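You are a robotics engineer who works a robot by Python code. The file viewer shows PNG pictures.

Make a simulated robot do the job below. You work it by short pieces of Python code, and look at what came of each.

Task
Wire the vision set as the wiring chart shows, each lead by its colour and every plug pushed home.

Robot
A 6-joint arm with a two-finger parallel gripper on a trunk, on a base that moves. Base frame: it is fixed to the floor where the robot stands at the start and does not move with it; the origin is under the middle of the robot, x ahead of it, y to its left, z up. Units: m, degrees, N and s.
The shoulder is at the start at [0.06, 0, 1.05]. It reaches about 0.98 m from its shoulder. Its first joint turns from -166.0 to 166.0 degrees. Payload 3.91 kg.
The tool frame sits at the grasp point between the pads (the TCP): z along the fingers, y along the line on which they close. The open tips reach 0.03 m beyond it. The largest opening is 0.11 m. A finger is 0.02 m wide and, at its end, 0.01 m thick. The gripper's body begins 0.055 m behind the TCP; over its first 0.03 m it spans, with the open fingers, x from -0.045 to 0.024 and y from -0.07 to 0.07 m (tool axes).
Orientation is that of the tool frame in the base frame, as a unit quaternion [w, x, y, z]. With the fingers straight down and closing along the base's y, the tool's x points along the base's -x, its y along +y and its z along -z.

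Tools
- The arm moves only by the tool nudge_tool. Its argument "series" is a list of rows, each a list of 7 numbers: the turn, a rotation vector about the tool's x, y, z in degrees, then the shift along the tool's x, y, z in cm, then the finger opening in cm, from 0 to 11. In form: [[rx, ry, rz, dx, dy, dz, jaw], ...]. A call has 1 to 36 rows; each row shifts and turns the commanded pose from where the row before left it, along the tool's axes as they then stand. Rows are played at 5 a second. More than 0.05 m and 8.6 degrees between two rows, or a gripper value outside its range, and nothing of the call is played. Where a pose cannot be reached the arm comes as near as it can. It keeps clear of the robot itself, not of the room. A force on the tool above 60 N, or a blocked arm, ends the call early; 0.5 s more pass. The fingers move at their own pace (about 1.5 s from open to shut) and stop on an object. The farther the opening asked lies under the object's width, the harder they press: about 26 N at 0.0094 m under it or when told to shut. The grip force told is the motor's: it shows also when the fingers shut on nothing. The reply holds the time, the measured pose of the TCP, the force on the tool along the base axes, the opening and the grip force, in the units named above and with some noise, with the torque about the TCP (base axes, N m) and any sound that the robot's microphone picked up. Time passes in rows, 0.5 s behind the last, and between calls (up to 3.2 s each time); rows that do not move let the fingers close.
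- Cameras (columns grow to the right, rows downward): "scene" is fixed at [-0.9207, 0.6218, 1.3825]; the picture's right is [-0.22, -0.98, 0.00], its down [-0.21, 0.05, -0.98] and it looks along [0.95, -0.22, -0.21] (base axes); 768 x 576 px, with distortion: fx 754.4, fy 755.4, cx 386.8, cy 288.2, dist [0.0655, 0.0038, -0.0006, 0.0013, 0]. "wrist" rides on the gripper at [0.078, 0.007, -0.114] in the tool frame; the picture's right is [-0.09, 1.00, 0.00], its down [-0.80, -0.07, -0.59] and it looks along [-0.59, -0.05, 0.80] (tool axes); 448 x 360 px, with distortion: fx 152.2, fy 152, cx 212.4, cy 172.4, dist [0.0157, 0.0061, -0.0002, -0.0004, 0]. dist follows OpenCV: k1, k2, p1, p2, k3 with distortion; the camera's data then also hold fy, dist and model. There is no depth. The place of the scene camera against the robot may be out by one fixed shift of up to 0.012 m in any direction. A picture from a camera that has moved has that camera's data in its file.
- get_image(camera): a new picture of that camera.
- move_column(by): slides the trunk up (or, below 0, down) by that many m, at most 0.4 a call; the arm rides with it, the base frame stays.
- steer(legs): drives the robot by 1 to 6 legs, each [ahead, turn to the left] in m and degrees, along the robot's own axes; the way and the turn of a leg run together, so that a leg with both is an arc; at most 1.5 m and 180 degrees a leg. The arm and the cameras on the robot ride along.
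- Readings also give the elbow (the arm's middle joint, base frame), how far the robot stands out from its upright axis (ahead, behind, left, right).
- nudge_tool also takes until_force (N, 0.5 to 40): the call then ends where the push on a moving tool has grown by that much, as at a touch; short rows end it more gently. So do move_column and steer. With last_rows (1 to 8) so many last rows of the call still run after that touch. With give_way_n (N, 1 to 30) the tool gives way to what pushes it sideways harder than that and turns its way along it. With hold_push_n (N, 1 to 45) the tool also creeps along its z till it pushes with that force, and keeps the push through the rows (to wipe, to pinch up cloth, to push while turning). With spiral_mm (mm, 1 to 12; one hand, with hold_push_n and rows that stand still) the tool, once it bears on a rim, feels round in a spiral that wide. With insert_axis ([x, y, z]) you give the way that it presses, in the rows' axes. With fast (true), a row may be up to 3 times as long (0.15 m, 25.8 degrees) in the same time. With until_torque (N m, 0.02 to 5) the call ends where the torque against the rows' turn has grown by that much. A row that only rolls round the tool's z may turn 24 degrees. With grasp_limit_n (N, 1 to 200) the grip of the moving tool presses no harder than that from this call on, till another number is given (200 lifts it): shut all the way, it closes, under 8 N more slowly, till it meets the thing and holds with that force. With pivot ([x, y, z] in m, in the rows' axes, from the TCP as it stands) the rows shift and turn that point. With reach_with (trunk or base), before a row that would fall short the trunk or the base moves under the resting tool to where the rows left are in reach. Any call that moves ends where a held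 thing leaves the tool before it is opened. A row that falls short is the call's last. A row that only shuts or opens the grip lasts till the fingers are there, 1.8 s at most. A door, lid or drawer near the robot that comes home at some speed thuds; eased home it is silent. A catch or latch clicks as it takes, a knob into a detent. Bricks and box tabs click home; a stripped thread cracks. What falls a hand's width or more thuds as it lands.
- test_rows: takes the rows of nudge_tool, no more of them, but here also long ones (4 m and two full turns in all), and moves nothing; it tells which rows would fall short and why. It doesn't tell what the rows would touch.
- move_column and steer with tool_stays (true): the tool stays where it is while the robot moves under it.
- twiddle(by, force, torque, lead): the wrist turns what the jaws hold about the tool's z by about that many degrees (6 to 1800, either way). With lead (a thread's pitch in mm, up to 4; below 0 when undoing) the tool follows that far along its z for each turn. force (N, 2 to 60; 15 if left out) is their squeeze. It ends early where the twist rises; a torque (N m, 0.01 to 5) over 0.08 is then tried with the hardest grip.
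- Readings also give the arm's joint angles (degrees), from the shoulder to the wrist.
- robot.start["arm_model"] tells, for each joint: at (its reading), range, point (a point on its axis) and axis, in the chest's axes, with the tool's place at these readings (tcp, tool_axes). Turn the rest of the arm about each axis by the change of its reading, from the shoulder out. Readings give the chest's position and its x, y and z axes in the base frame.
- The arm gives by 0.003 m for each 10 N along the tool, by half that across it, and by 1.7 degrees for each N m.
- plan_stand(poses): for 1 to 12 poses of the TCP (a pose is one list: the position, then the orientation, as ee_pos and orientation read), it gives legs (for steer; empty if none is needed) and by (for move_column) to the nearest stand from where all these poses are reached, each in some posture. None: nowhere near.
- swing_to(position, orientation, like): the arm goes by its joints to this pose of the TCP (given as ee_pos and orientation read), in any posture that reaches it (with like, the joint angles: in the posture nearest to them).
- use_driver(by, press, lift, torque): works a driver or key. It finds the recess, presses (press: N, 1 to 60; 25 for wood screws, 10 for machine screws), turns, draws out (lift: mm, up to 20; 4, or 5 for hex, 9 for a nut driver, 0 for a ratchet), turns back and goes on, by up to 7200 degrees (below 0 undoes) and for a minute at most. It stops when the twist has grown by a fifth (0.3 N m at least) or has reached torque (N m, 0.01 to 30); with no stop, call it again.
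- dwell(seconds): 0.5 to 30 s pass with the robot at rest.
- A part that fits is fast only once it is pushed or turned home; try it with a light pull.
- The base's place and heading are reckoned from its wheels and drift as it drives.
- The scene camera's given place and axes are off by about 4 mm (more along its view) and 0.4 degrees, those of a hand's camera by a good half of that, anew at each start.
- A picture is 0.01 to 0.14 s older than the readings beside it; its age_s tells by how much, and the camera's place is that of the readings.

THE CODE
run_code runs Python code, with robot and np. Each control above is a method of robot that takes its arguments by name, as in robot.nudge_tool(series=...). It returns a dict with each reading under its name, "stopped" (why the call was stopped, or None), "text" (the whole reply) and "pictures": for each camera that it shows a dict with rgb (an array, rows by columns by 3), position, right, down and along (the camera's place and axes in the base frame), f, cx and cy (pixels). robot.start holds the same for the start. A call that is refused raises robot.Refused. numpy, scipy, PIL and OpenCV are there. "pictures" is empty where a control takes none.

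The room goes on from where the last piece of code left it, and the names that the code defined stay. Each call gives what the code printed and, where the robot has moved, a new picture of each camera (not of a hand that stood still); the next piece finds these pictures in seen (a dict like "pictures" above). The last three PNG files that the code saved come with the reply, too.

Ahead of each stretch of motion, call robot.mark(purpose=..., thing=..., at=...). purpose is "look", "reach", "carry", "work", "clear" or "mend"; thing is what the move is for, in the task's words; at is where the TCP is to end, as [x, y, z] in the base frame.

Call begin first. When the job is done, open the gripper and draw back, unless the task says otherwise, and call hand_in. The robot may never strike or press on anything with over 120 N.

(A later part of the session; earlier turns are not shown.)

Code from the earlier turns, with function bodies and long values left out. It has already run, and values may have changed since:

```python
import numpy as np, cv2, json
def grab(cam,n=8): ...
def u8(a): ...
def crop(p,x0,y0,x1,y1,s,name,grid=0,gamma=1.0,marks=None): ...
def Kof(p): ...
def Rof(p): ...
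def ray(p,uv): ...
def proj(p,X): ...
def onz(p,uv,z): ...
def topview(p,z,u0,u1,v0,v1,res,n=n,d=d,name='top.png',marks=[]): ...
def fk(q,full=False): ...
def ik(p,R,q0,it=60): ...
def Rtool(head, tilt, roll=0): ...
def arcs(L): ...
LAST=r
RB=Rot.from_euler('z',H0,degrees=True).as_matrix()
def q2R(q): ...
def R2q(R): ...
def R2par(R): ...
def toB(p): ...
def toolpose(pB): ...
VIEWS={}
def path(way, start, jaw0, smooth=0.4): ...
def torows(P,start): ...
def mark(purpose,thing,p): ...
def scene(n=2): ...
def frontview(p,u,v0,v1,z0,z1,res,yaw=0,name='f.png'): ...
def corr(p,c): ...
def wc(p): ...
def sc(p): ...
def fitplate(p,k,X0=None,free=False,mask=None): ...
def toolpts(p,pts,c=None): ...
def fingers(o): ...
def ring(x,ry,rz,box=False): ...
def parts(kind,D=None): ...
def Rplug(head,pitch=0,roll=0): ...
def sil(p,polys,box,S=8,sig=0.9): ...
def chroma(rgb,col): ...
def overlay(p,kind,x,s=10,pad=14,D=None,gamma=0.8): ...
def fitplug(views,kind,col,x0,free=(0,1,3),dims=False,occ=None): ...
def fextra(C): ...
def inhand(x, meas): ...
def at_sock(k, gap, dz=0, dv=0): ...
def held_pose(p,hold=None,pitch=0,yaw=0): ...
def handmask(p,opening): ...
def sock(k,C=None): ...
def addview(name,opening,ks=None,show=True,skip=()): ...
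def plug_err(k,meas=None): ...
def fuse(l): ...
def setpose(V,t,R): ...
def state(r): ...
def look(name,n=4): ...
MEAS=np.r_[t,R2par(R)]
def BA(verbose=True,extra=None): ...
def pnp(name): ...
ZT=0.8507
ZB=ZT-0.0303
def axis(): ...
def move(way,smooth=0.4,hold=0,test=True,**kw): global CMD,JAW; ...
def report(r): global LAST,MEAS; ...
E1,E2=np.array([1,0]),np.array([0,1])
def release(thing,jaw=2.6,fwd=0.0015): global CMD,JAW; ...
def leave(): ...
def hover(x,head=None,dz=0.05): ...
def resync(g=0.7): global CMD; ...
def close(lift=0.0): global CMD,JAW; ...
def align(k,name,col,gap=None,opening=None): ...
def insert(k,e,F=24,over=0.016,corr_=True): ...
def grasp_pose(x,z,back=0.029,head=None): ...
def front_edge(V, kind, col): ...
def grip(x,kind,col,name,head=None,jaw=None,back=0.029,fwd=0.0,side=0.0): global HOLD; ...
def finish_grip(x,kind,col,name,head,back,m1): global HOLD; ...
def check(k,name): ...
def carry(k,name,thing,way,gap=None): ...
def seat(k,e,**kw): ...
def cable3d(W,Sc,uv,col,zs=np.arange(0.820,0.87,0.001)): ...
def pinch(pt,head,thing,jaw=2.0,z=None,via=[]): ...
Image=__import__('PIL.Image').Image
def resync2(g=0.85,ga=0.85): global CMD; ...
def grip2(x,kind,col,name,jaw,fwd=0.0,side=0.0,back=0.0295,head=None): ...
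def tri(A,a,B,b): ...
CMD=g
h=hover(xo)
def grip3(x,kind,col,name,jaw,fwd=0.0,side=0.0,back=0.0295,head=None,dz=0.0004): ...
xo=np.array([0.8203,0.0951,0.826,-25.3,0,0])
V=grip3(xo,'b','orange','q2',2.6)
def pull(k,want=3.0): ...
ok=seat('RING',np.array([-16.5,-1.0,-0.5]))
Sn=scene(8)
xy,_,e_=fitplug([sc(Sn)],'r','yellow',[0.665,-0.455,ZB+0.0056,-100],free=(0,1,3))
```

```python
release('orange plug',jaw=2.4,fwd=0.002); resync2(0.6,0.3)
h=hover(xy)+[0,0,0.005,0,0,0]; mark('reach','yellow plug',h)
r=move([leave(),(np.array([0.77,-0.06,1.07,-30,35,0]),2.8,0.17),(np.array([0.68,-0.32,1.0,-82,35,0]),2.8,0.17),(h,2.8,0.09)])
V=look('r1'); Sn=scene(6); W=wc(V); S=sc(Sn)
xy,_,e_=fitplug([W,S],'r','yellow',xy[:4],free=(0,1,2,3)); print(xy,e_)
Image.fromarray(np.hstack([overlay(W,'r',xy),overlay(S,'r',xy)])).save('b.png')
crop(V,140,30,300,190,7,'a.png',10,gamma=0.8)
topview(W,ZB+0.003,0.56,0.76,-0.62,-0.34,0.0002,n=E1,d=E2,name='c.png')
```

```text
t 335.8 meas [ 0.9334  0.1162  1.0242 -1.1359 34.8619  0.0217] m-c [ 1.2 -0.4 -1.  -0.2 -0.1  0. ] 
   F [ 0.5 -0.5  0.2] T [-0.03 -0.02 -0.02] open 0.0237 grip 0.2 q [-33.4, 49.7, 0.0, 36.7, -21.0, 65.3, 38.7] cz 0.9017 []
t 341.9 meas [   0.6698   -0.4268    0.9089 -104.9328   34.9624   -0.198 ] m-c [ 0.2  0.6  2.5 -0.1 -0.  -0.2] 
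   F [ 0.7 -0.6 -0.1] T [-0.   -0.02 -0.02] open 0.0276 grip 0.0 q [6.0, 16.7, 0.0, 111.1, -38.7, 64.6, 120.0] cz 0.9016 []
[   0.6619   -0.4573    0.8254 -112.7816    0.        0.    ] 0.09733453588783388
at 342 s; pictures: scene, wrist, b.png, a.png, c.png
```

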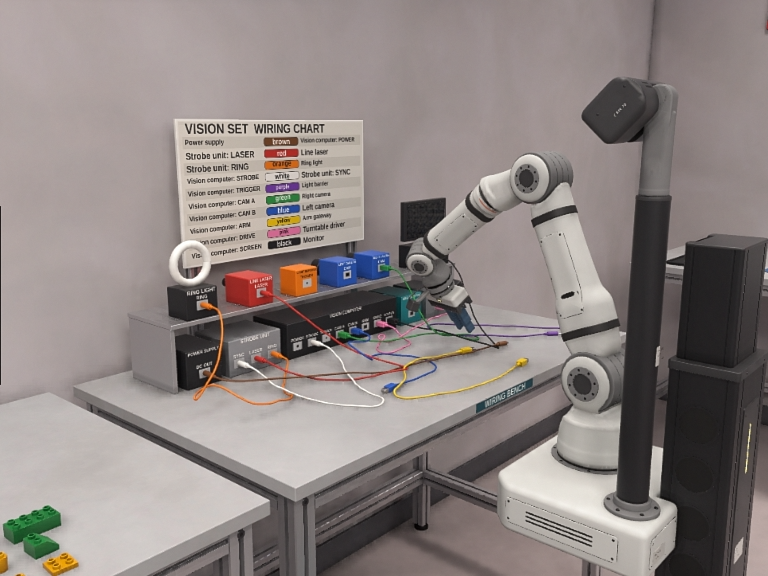

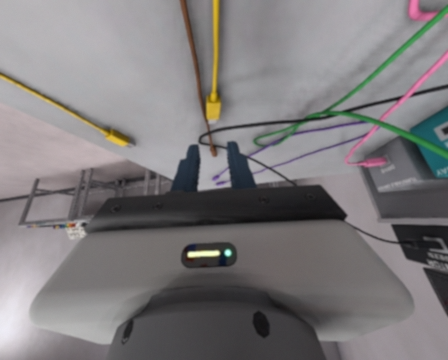

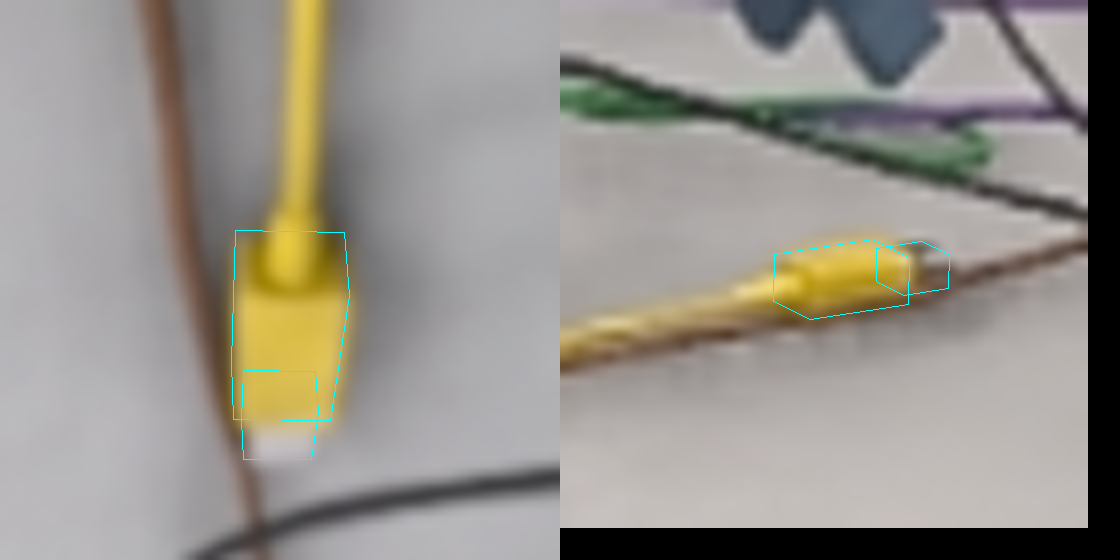

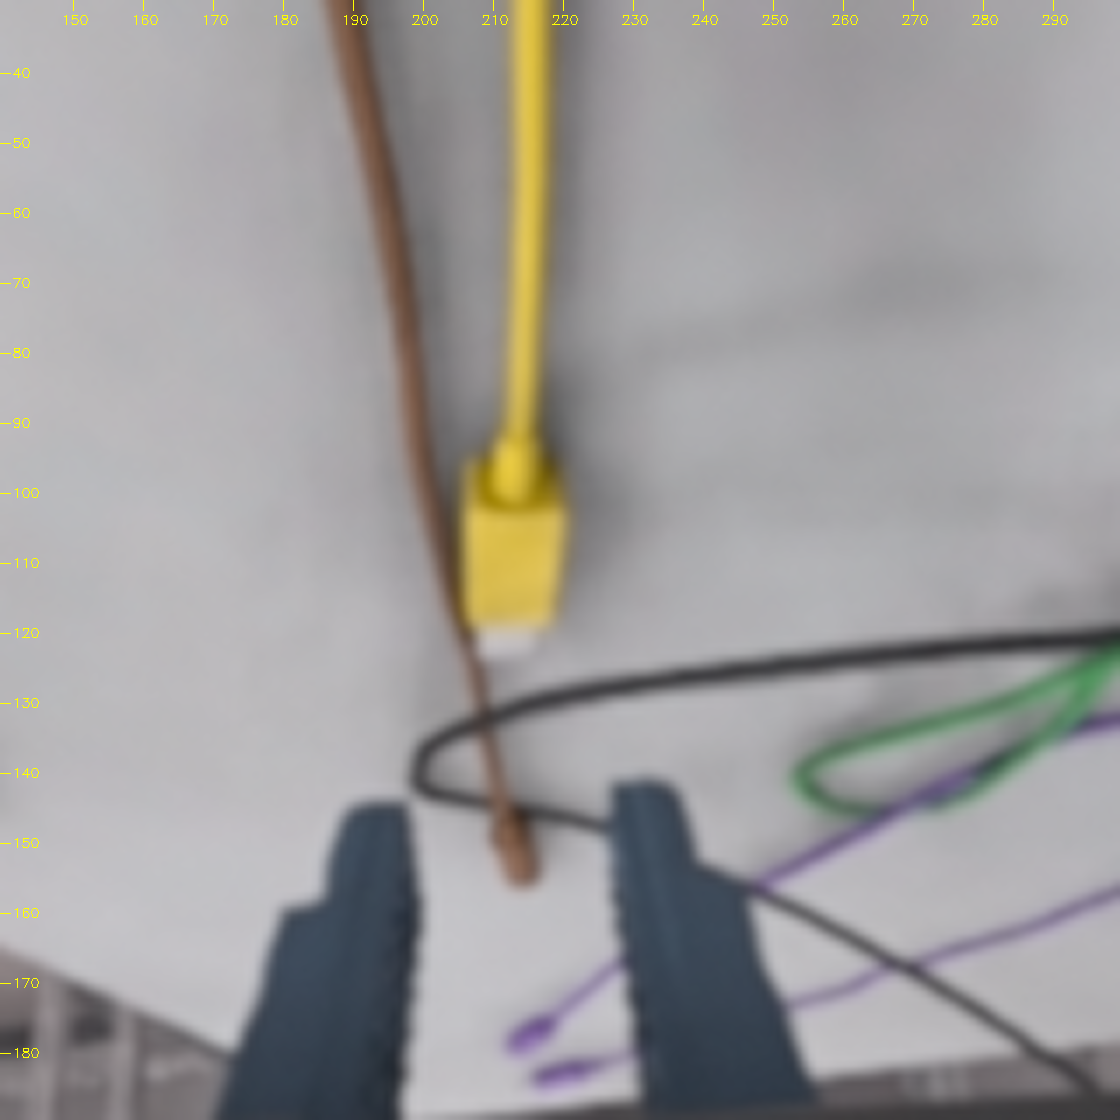

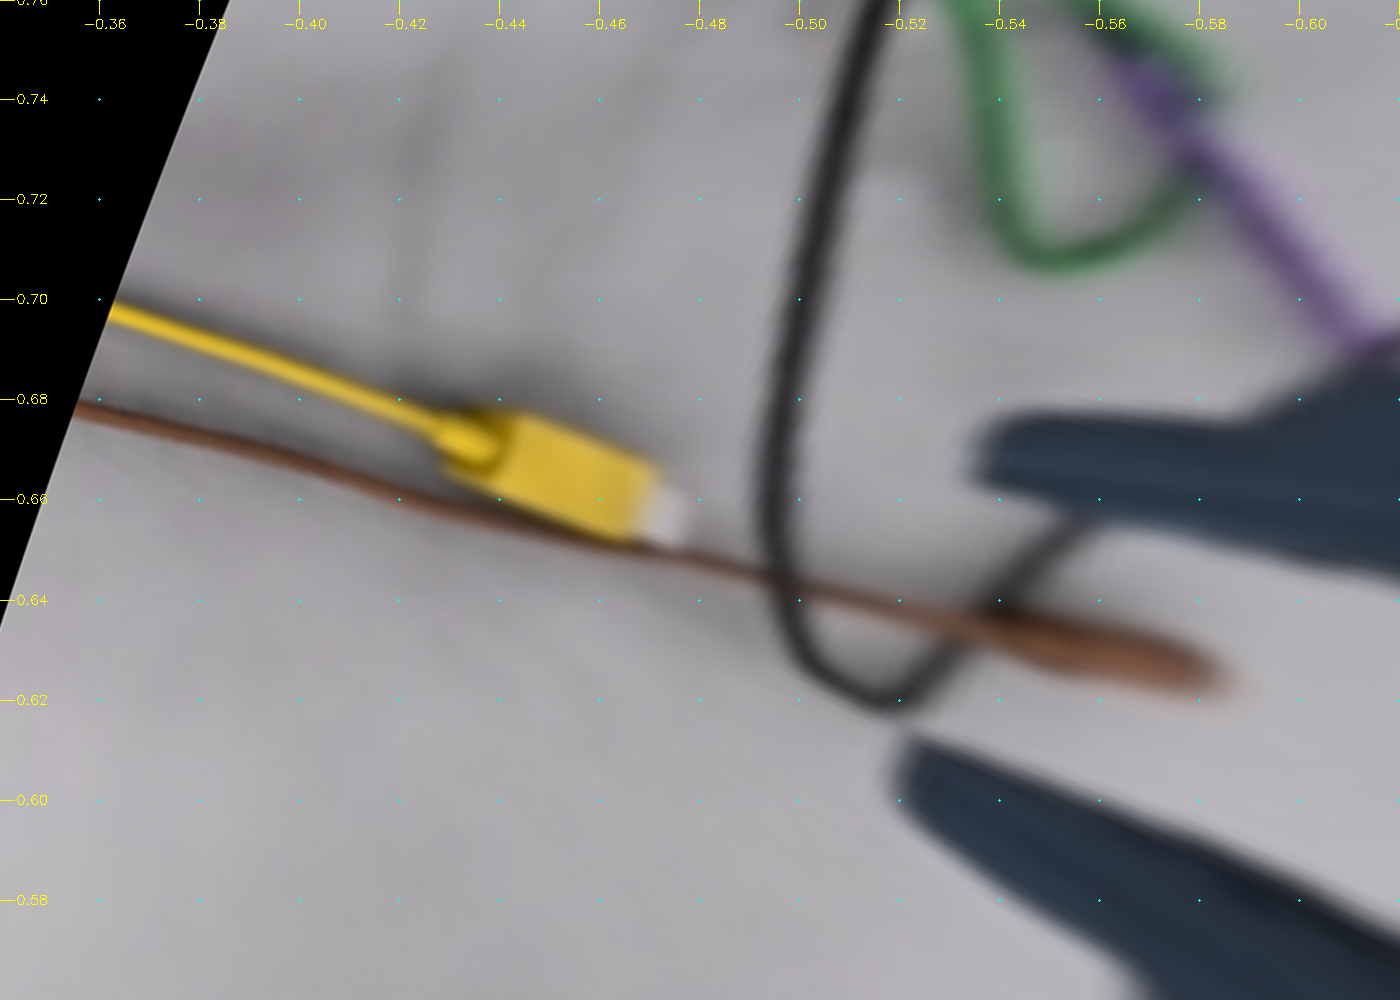

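```python
for uv in [(188.5,30),(192.5,48),(196,68),(198.7,88),(202,108)]:
    print(uv,cable3d(W,S,uv,'brown'))
for uv in [(215.3,30),(215,50),(214,75)]:
    print(uv,cable3d(W,S,uv,'yellow'))
crop(V,150,0,270,100,8,'a.png',10,gamma=0.8)
```

```text
(188.5, 30) (array([ 0.6764, -0.3669,  0.829 ]), np.float32(0.47253966))
(192.5, 48) (array([ 0.6741, -0.3779,  0.829 ]), np.float32(0.3972164))
(196, 68) (array([ 0.67  , -0.3929,  0.829 ]), np.float32(0.4090124))
(198.7, 88) (array([ 0.6636, -0.413 ,  0.828 ]), np.float32(0.6559203))
(202, 108) (array([ 0.6565, -0.4386,  0.829 ]), np.float32(0.8814942))
(215.3, 30) (array([ 0.6927, -0.3782,  0.82  ]), np.float32(0.55794436))
(215, 50) (array([ 0.6885, -0.3903,  0.821 ]), np.float32(0.5368265))
(214, 75) (array([ 0.6812, -0.4093,  0.823 ]), np.float32(0.44282183))
at 342 s; pictures: a.png
```

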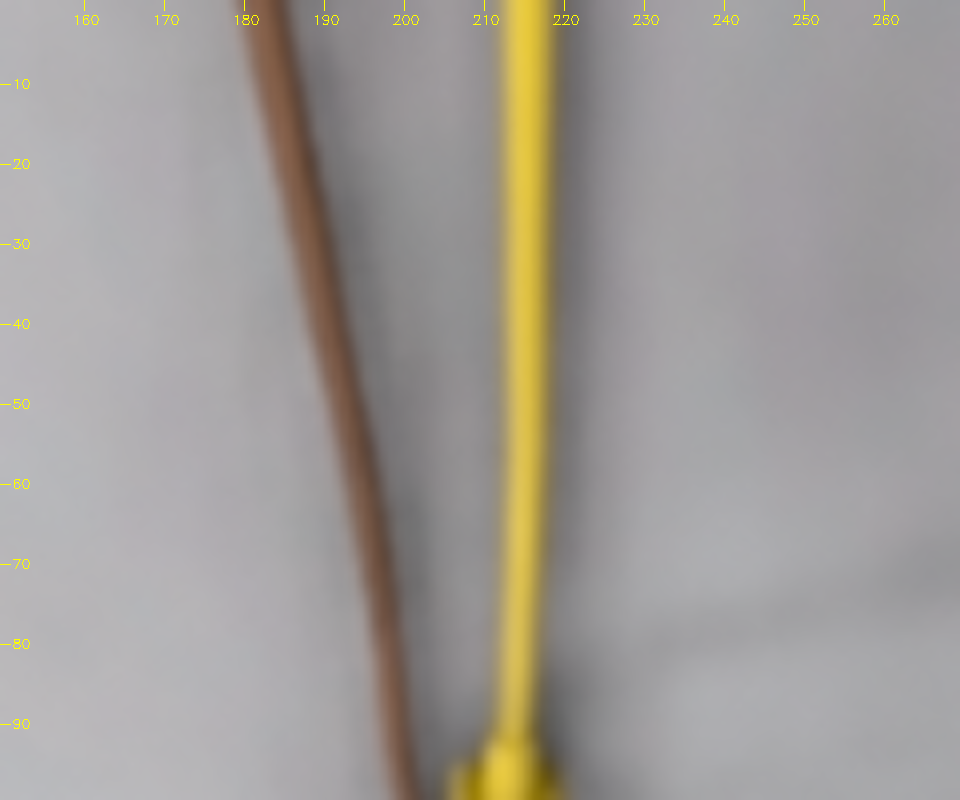

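```python
resync2(0.85,0.6)
a=np.radians(-105); ef=np.array([np.cos(a),np.sin(a),0,0,0,0]); es=np.array([-np.sin(a),np.cos(a),0,0,0,0])
g=np.array([0.6705,-0.391,ZT+0.0012,-105,35,0])-ef*0.011-es*0.0025; mark('reach','brown lead',g)
r=move([(g+[0,-0.005,0.022,0,0,0],1.6,0.07),(g,1.6,0.025)])
V=look('r2'); crop(V,160,90,270,190,8,'a.png',10,gamma=0.7)
```

```text
t 344.5 meas [   0.6697   -0.3802    0.8532 -104.9749   35.0557   -0.1455] m-c [-1.2 -0.5  1.3  0.   0.1 -0.1] 
   F [ 0.3 -0.1  0. ] T [-0.    0.01 -0.03] open 0.0167 grip 0.1 q [0.2, 21.3, 0.0, 114.7, -39.4, 61.0, 129.7] cz 0.9016 []
at 345 s; pictures: scene, wrist, a.png
```

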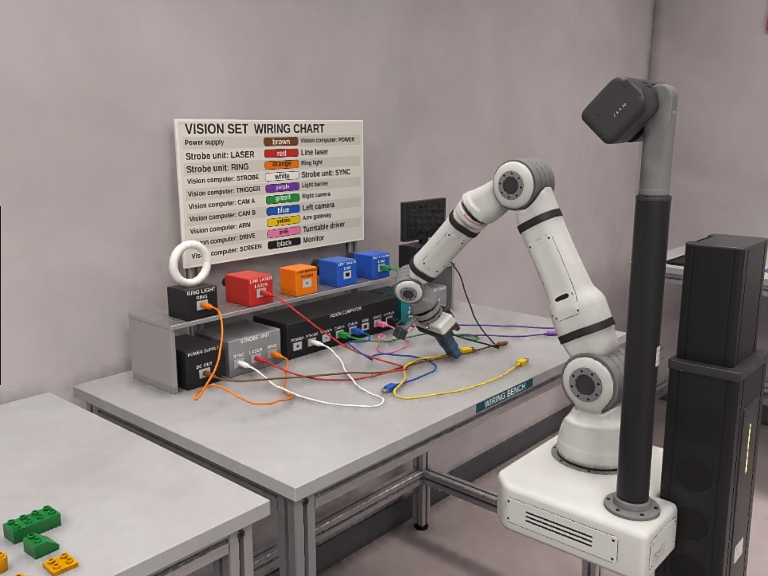

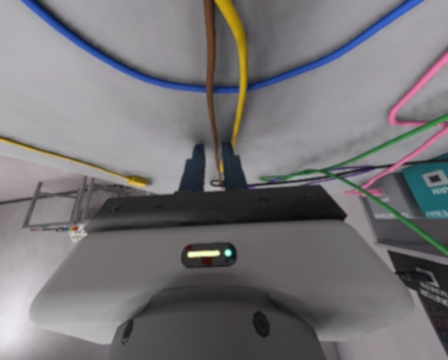

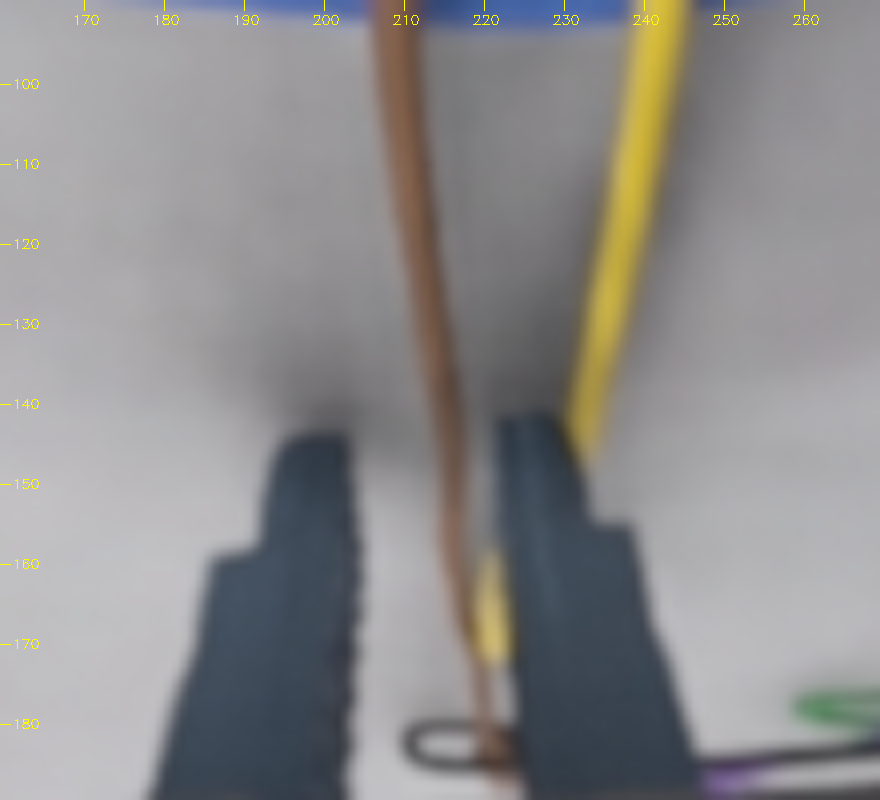

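```python
close(lift=-0.001)
q=np.array([0.60,-0.275,0.955,-88,35,0]); mark('work','brown lead',q)
r=move([(np.array([0.655,-0.368,0.885,-102,35,0]),0,0.025),(q,0,0.025)],until_force=6)
V=look('r3'); Sn=scene(6); crop(V,130,80,300,200,8,'a.png',10,gamma=0.7); crop(Sn,380,290,540,400,9,'b.png',10,gamma=0.8)
```

```text
t 345.4 meas [   0.6692   -0.3796    0.8511 -104.9904   35.0714   -0.1704] m-c [-1.7  0.1  0.2  0.   0.1 -0.2] 
   F [-0.6  1.3 -0.2] T [ 0.01  0.   -0.01] open 0.0029 grip 25.9 q [0.1, 21.4, 0.0, 114.8, -39.4, 60.9, 129.9] cz 0.9016 []
t 353.0 meas [  0.5992  -0.2751   0.9547 -88.1872  35.0944   0.0799] m-c [-0.8 -0.1 -0.3 -0.2  0.1  0.1] 
   F [-0.   0.1 -0.9] T [-0.02 -0.04 -0.01] open 0.0026 grip 25.8 q [-16.8, 1.5, 0.0, 122.9, -36.2, 70.1, 122.2] cz 0.9016 []
at 353 s; pictures: scene, wrist, a.png, b.png
```

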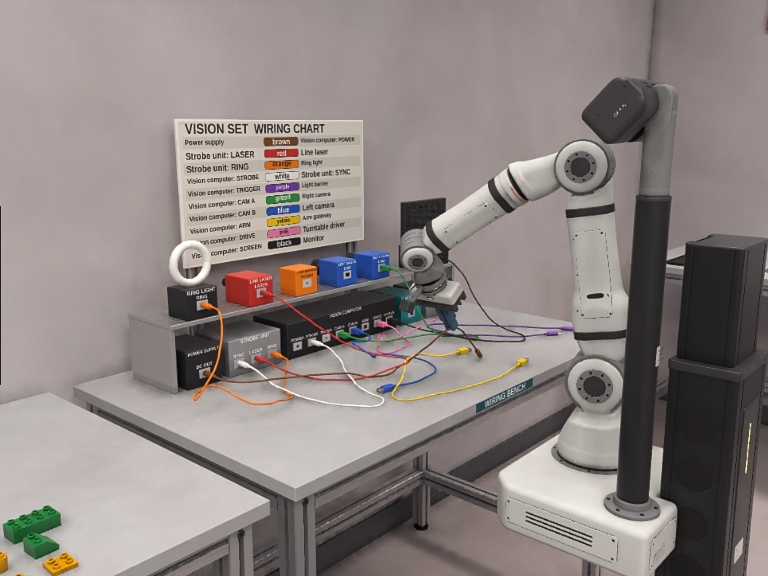

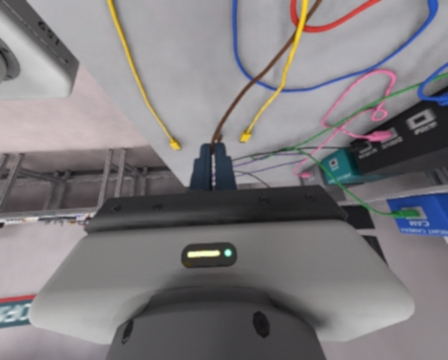

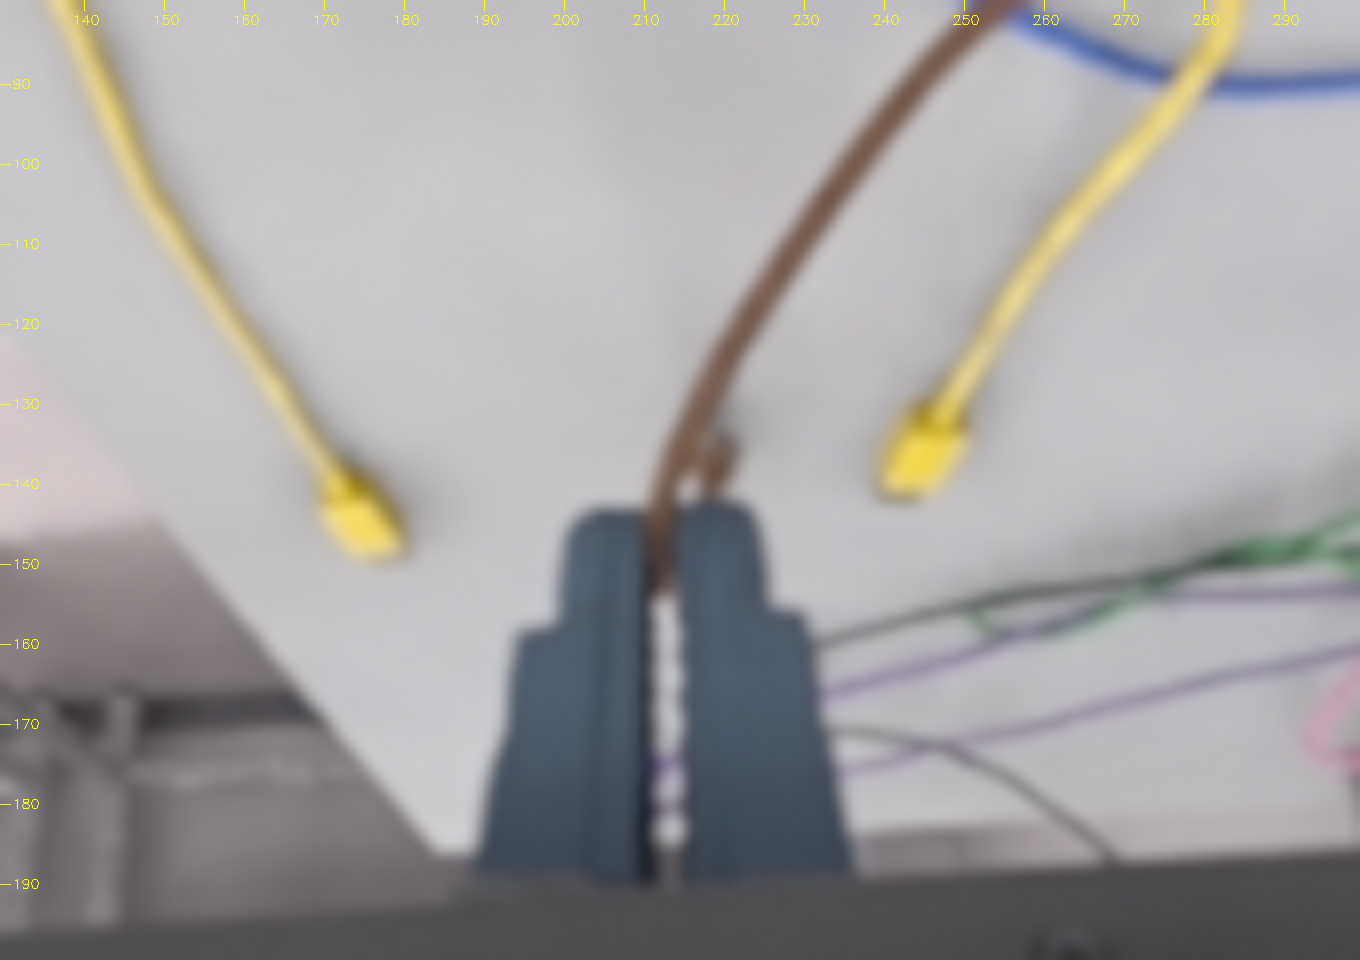

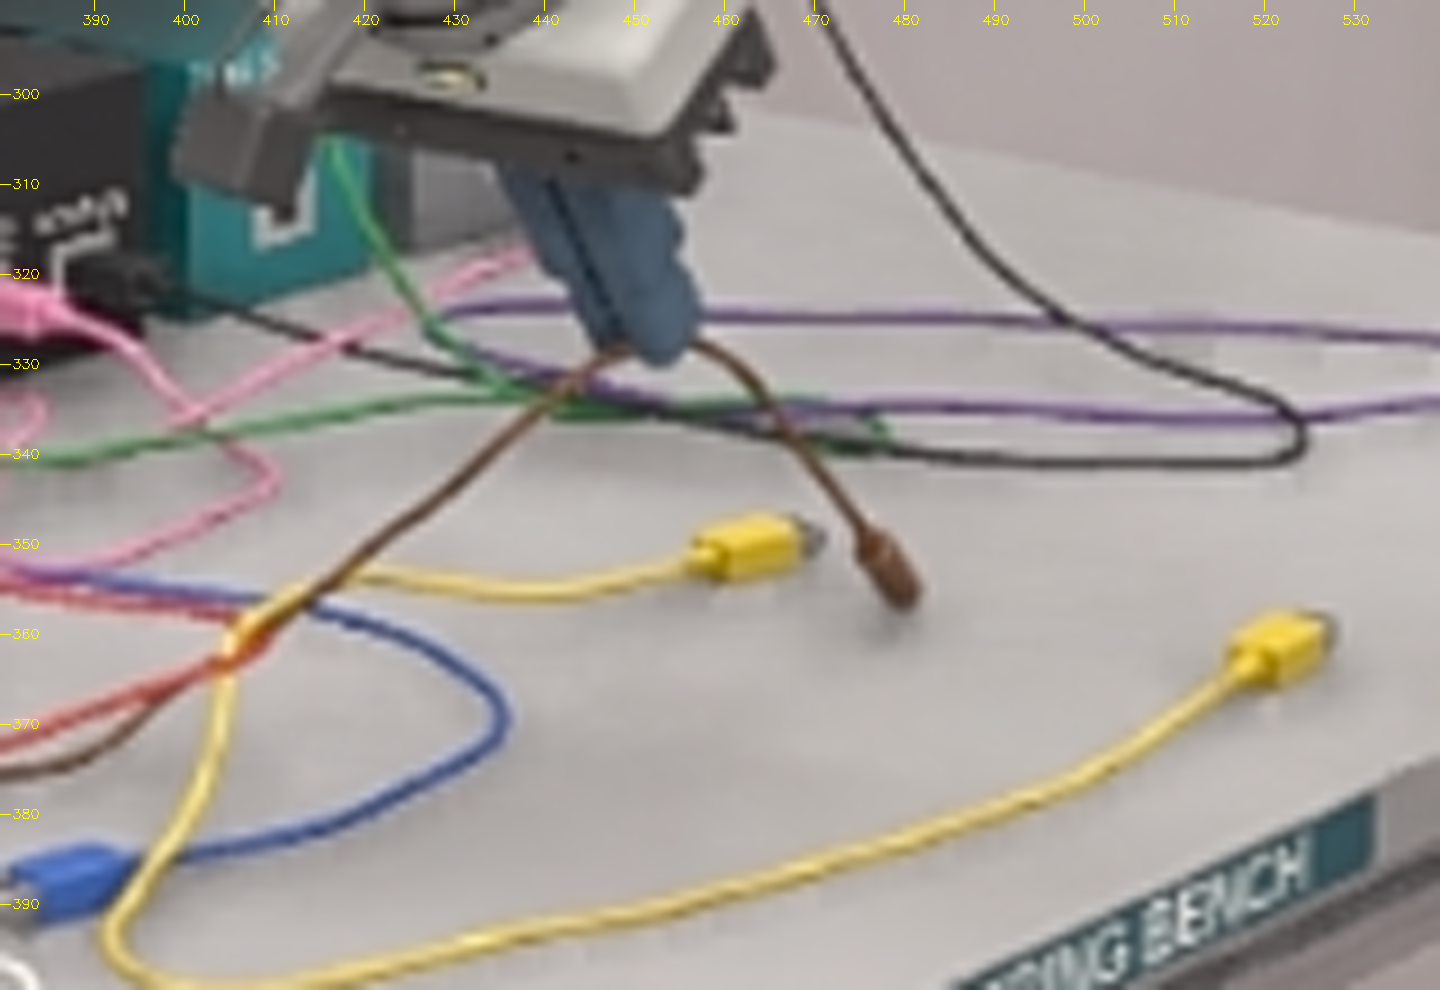

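```python
q=np.array([0.592,-0.245,0.860,-86,35,0]); mark('carry','brown lead',q)
r=move([(np.array([0.597,-0.255,0.91,-87,35,0]),0,0.06),(q,0,0.05)])
mark('clear','brown lead',q)
r=robot.nudge_tool(series=torows([np.r_[CMD,2.0]],CMD)); JAW=2.0; report(r)
V=look('r4'); Sn=scene(6); W=wc(V); S=sc(Sn); crop(V,130,80,300,200,8,'a.png',10,gamma=0.7); crop(Sn,380,290,540,400,9,'b.png',10,gamma=0.8)
```

```text
t 355.9 meas [  0.591   -0.2444   0.8606 -85.9198  35.0107  -0.2499] m-c [-1.   0.6  0.6  0.1  0.  -0.2] 
   F [-0.6 -0.5  0.1] T [-0.    0.01 -0.05] open 0.0026 grip 25.9 q [-21.7, 10.2, 0.0, 130.0, -39.5, 59.0, 134.3] cz 0.9016 []
t 356.7 meas [  0.591   -0.2444   0.8606 -85.9204  35.0105  -0.2508] m-c [-1.   0.6  0.6  0.1  0.  -0.3] 
   F [-0.4 -0.2 -0.4] T [0.02 0.01 0.  ] open 0.0198 grip 0.1 q [-21.7, 10.2, 0.0, 130.0, -39.5, 59.0, 134.3] cz 0.9016 ['mean force: [0.19, 0.17, -0.09]']
at 357 s; pictures: scene, wrist, a.png, b.png
```

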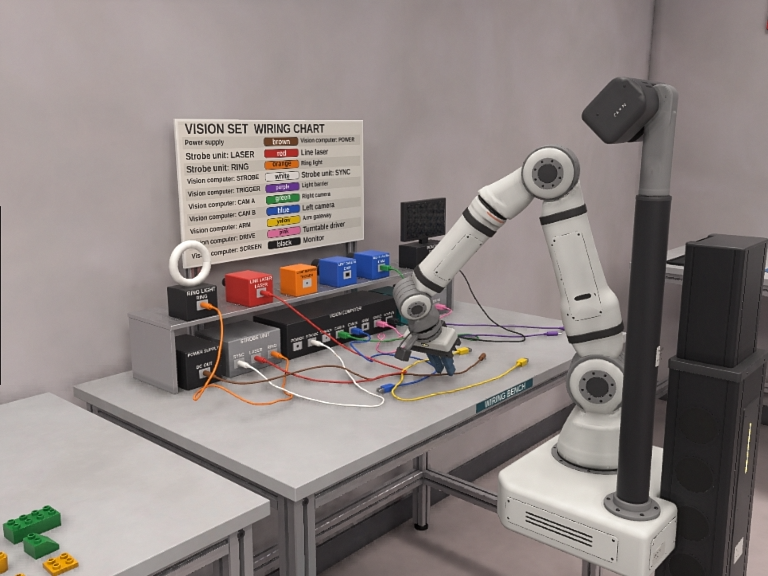

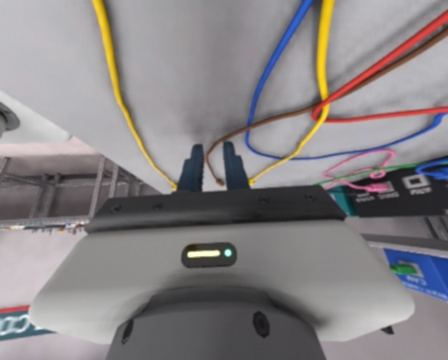

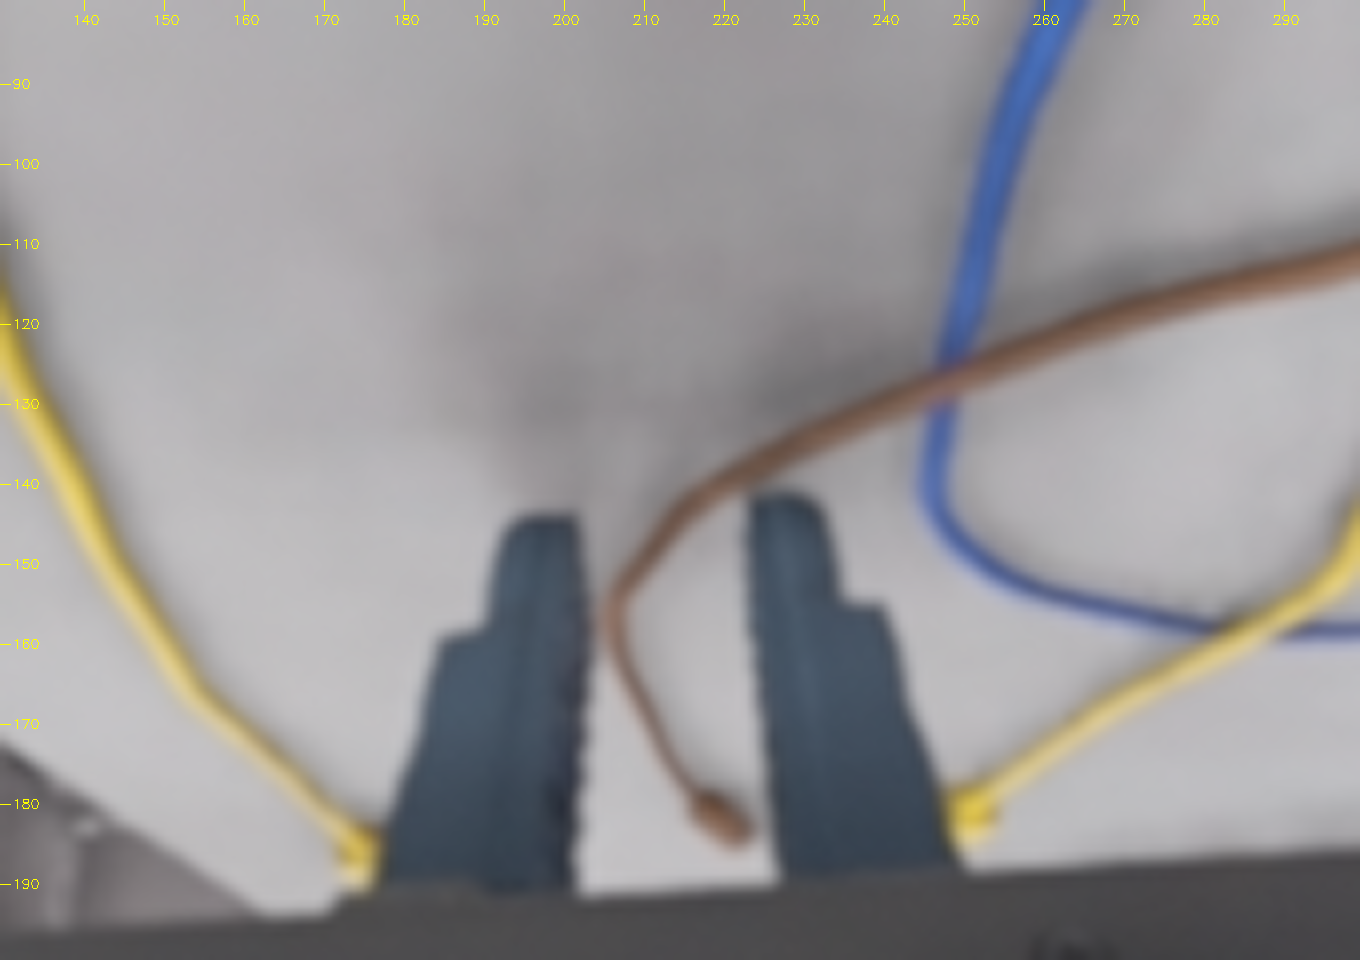

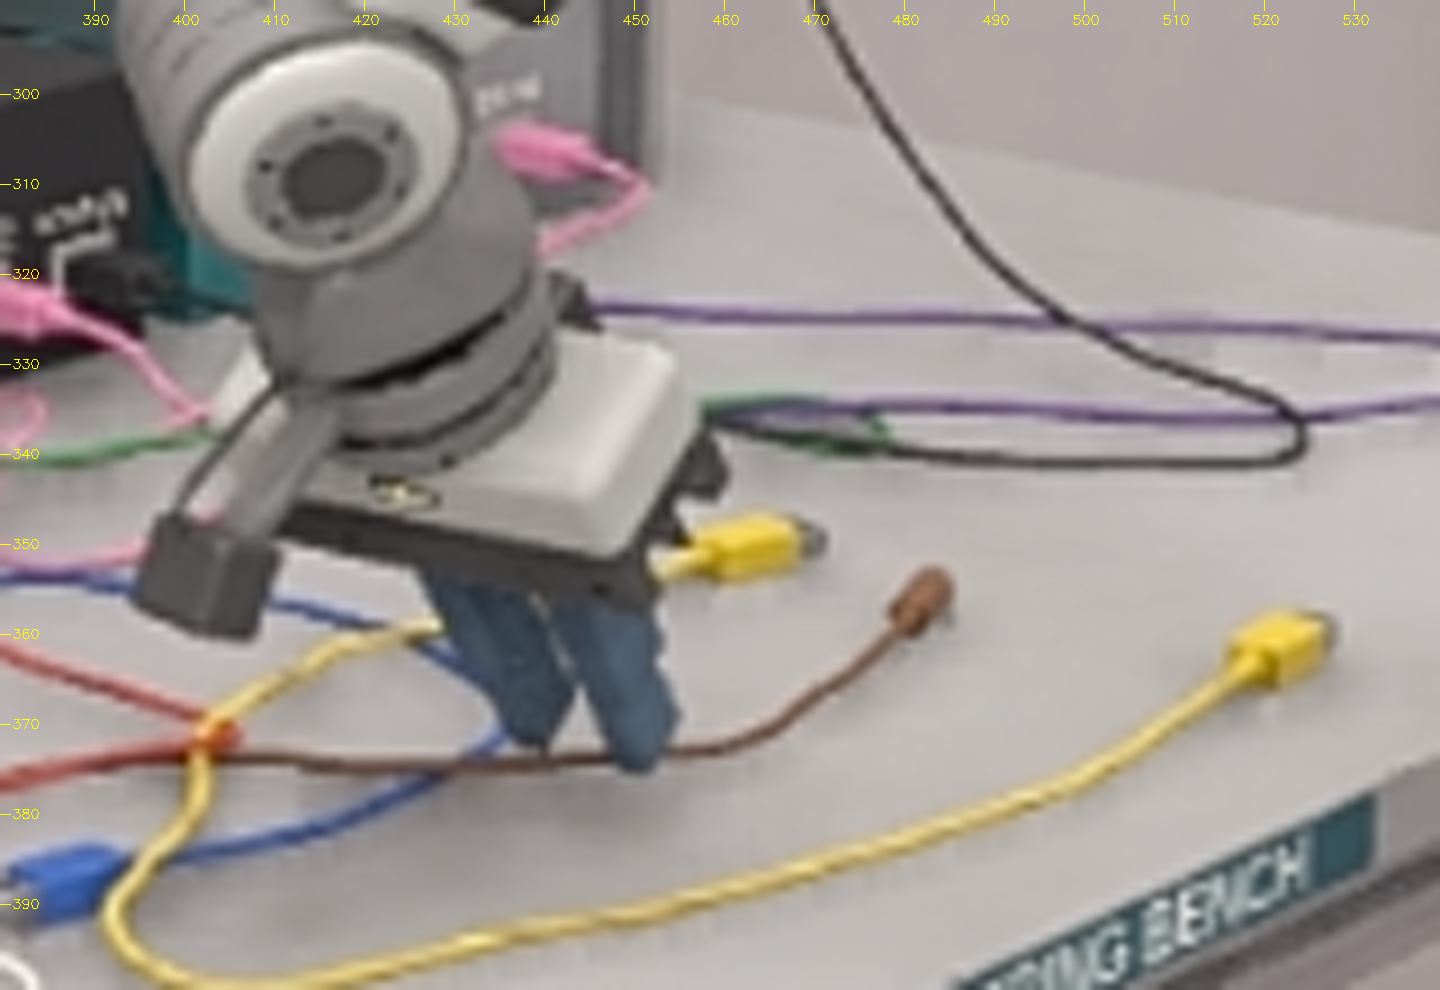

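```python
xn,_,e_=fitplug([W,S],'b','brown',[0.615,-0.435,ZB+0.0056,-68],free=(0,1,3)); print(xn,e_)
assert e_<0.15 and abs(xn[3]+68)<20
resync2(0.6,0.5)
h=hover(xn); mark('reach','brown plug',h)
r=move([(CMD+[0,-0.005,0.035,0,0,0],2.4,0.08),(h+[-0.005,0.03,0.008,-4,0,0],2.4,0.13),(h,2.4,0.06)])
V=look('r5'); Sn=scene(6); W=wc(V); S=sc(Sn)
xn,_,e_=fitplug([W,S],'b','brown',xn[:4],free=(0,1,3)); print(xn,e_)
Image.fromarray(np.hstack([overlay(W,'b',xn),overlay(S,'b',xn),crop(V,152,60,272,180,4.67,None,gamma=0.7)[:560]])).save('a.png')
topview(S,ZB+0.005,0.42,1.0,-0.88,0.33,0.0007,n=E1,d=E2,name='b.png')
```

```text
[  0.6112  -0.4409   0.826  -69.8528   0.       0.    ] 0.07779489182340103
t 359.7 meas [  0.5996  -0.4143   0.9011 -69.6854  34.8173   0.131 ] m-c [-1.7 -0.6 -0.3  0.2 -0.2  0.1] 
   F [0.2 0.5 0.7] T [0.03 0.   0.01] open 0.0237 grip 0.0 q [6.9, -0.4, 0.0, 135.0, -51.7, 40.3, 102.1] cz 0.9016 []
[  0.6117  -0.4426   0.826  -71.9899   0.       0.    ] 0.03743995075743614
at 360 s; pictures: scene, wrist, a.png, b.png
```

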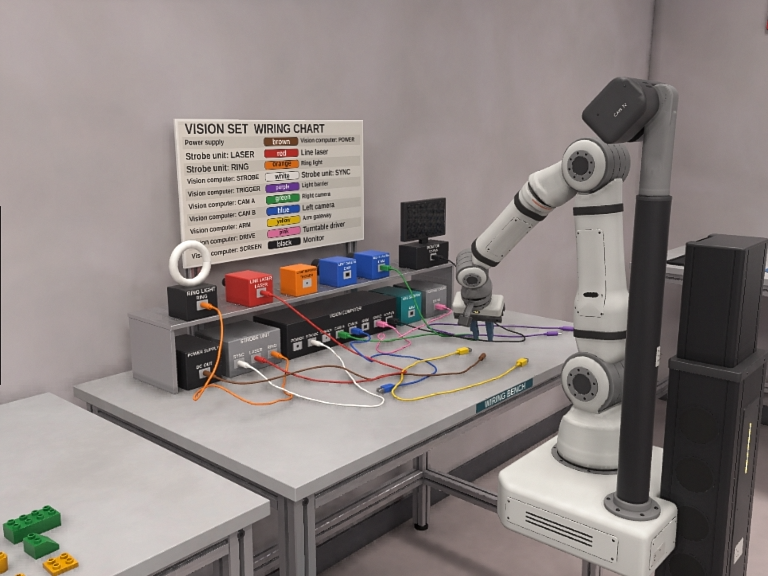

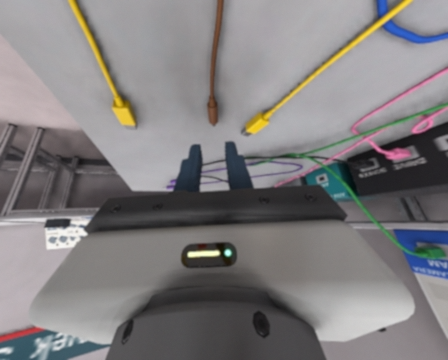

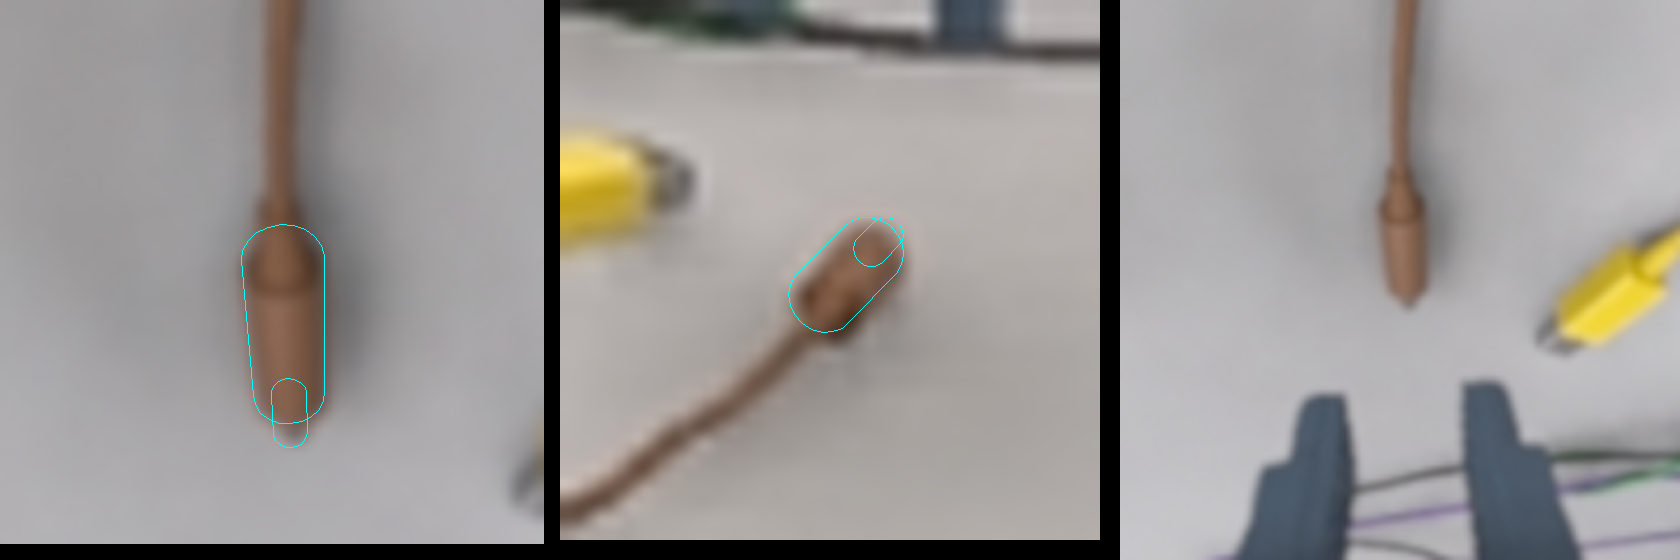

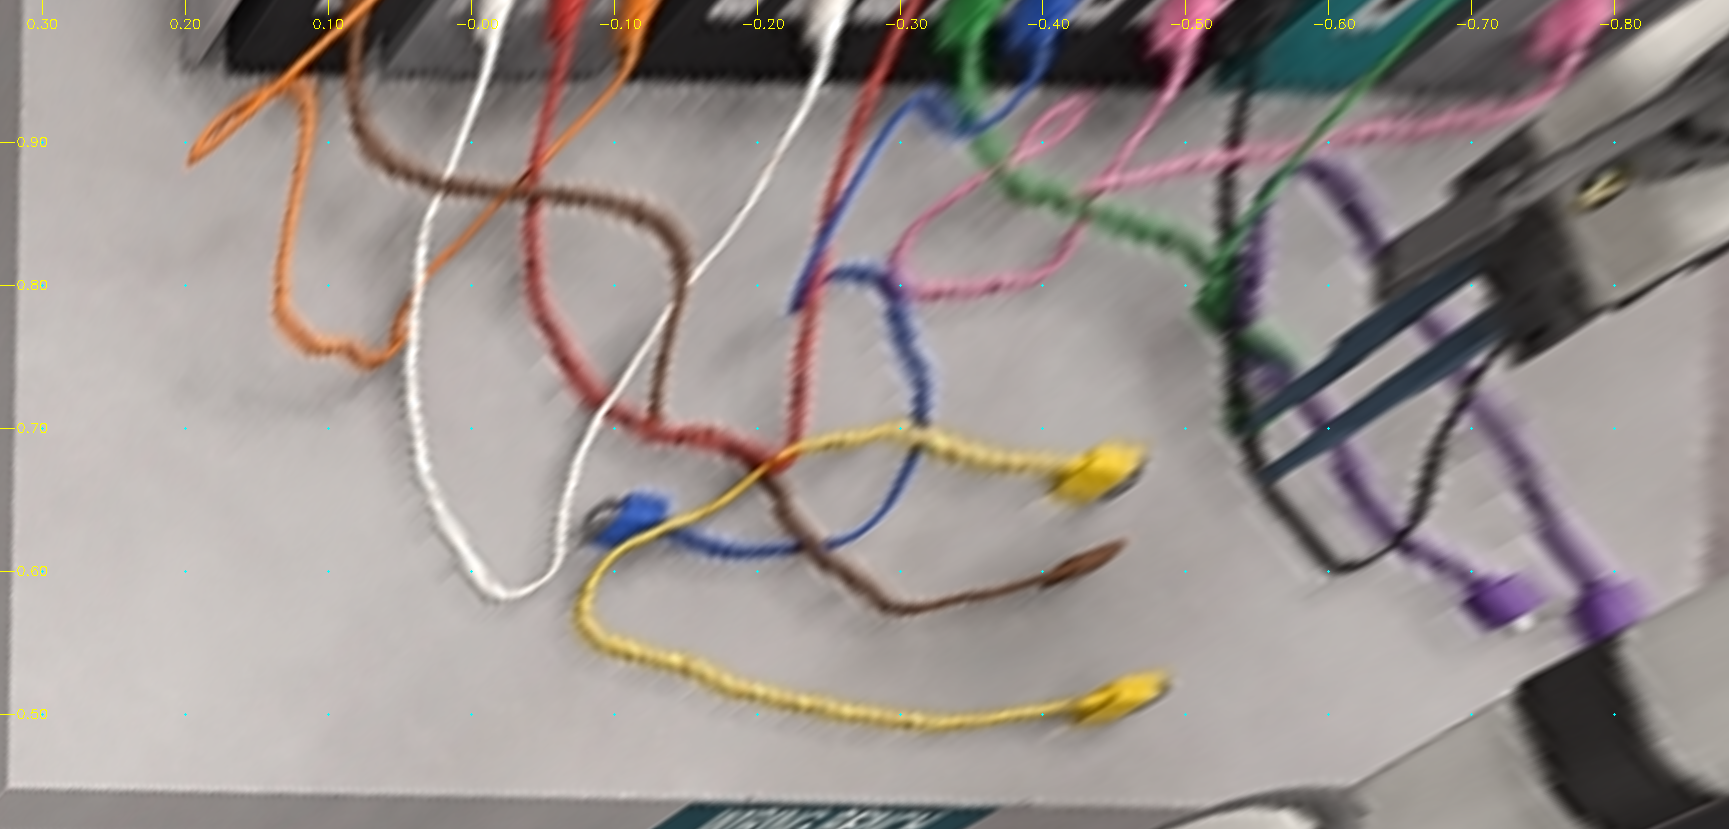

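```python
xn=np.array([0.6117,-0.4426,0.826,-71.5,0,0]); resync2(0.85,0.8)
V=grip3(xn,'b','brown','r6',2.4,back=0.029,dz=-0.0002)
Image.open('a.png').save('c.png')
assert V is not None and 0.008<LAST['opening']<0.0125
mark('carry','brown plug',at_sock('POWER',0.015))
r=move([(CMD+[0,0,0.025,0,0,0],0,0.035),(np.array([0.615,-0.41,0.92,-64,35,0]),0,0.07),(np.array([0.665,-0.385,0.975,-42,35,0]),0,0.1),(np.array([0.745,-0.31,0.99,-10,35,0]),0,0.1),(np.array([0.835,-0.215,0.955,8,35,0]),0,0.1)])
V=look('r7'); Sn=scene(4); crop(Sn,240,240,500,420,6,'b.png',10,gamma=0.9)
Image.fromarray(np.hstack([crop(VIEWS[n_],195,130,230,170,12,None,5,gamma=0.6) for n_ in ['l2','p8','r6','r7']])).save('a.png')
```

```text
t 361.3 meas [  0.6038  -0.4148   0.8502 -71.5766  35.1395  -0.0245] m-c [ 1.3  0.3 -0.3 -0.1  0.1 -0. ] 
   F [-1.6 -0.8  1.3] T [-0.01 -0.01  0.03] open 0.0237 grip 0.0 q [6.5, 6.6, 0.0, 137.3, -61.2, 36.6, 116.1] cz 0.9017 []
t 362.1 meas [  0.6023  -0.4149   0.8507 -71.5372  35.2764  -0.0477] m-c [-0.2  0.2  0.2 -0.   0.3 -0. ] 
   F [-1.2 -0.3  3.4] T [-0.04  0.02 -0.02] open 0.0101 grip 26.0 q [6.4, 6.6, 0.0, 137.4, -61.4, 36.7, 116.4] cz 0.9017 ['mean force: [-0.29, -0.42, 3.29]']
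HOLD [0.029  0.0245]
t 367.9 meas [ 0.8364 -0.2166  0.9542  7.8413 34.8732 -0.3245] m-c [ 1.4 -1.6 -0.8 -0.2 -0.1 -0.3] 
   F [-0.2 -0.2  0.5] T [ 0.    0.02 -0.02] open 0.0107 grip 26.0 q [-4.0, 16.0, 0.0, 104.1, 4.4, 25.1, -7.3] cz 0.9016 []
at 368 s; pictures: scene, wrist, c.png, b.png, a.png
```

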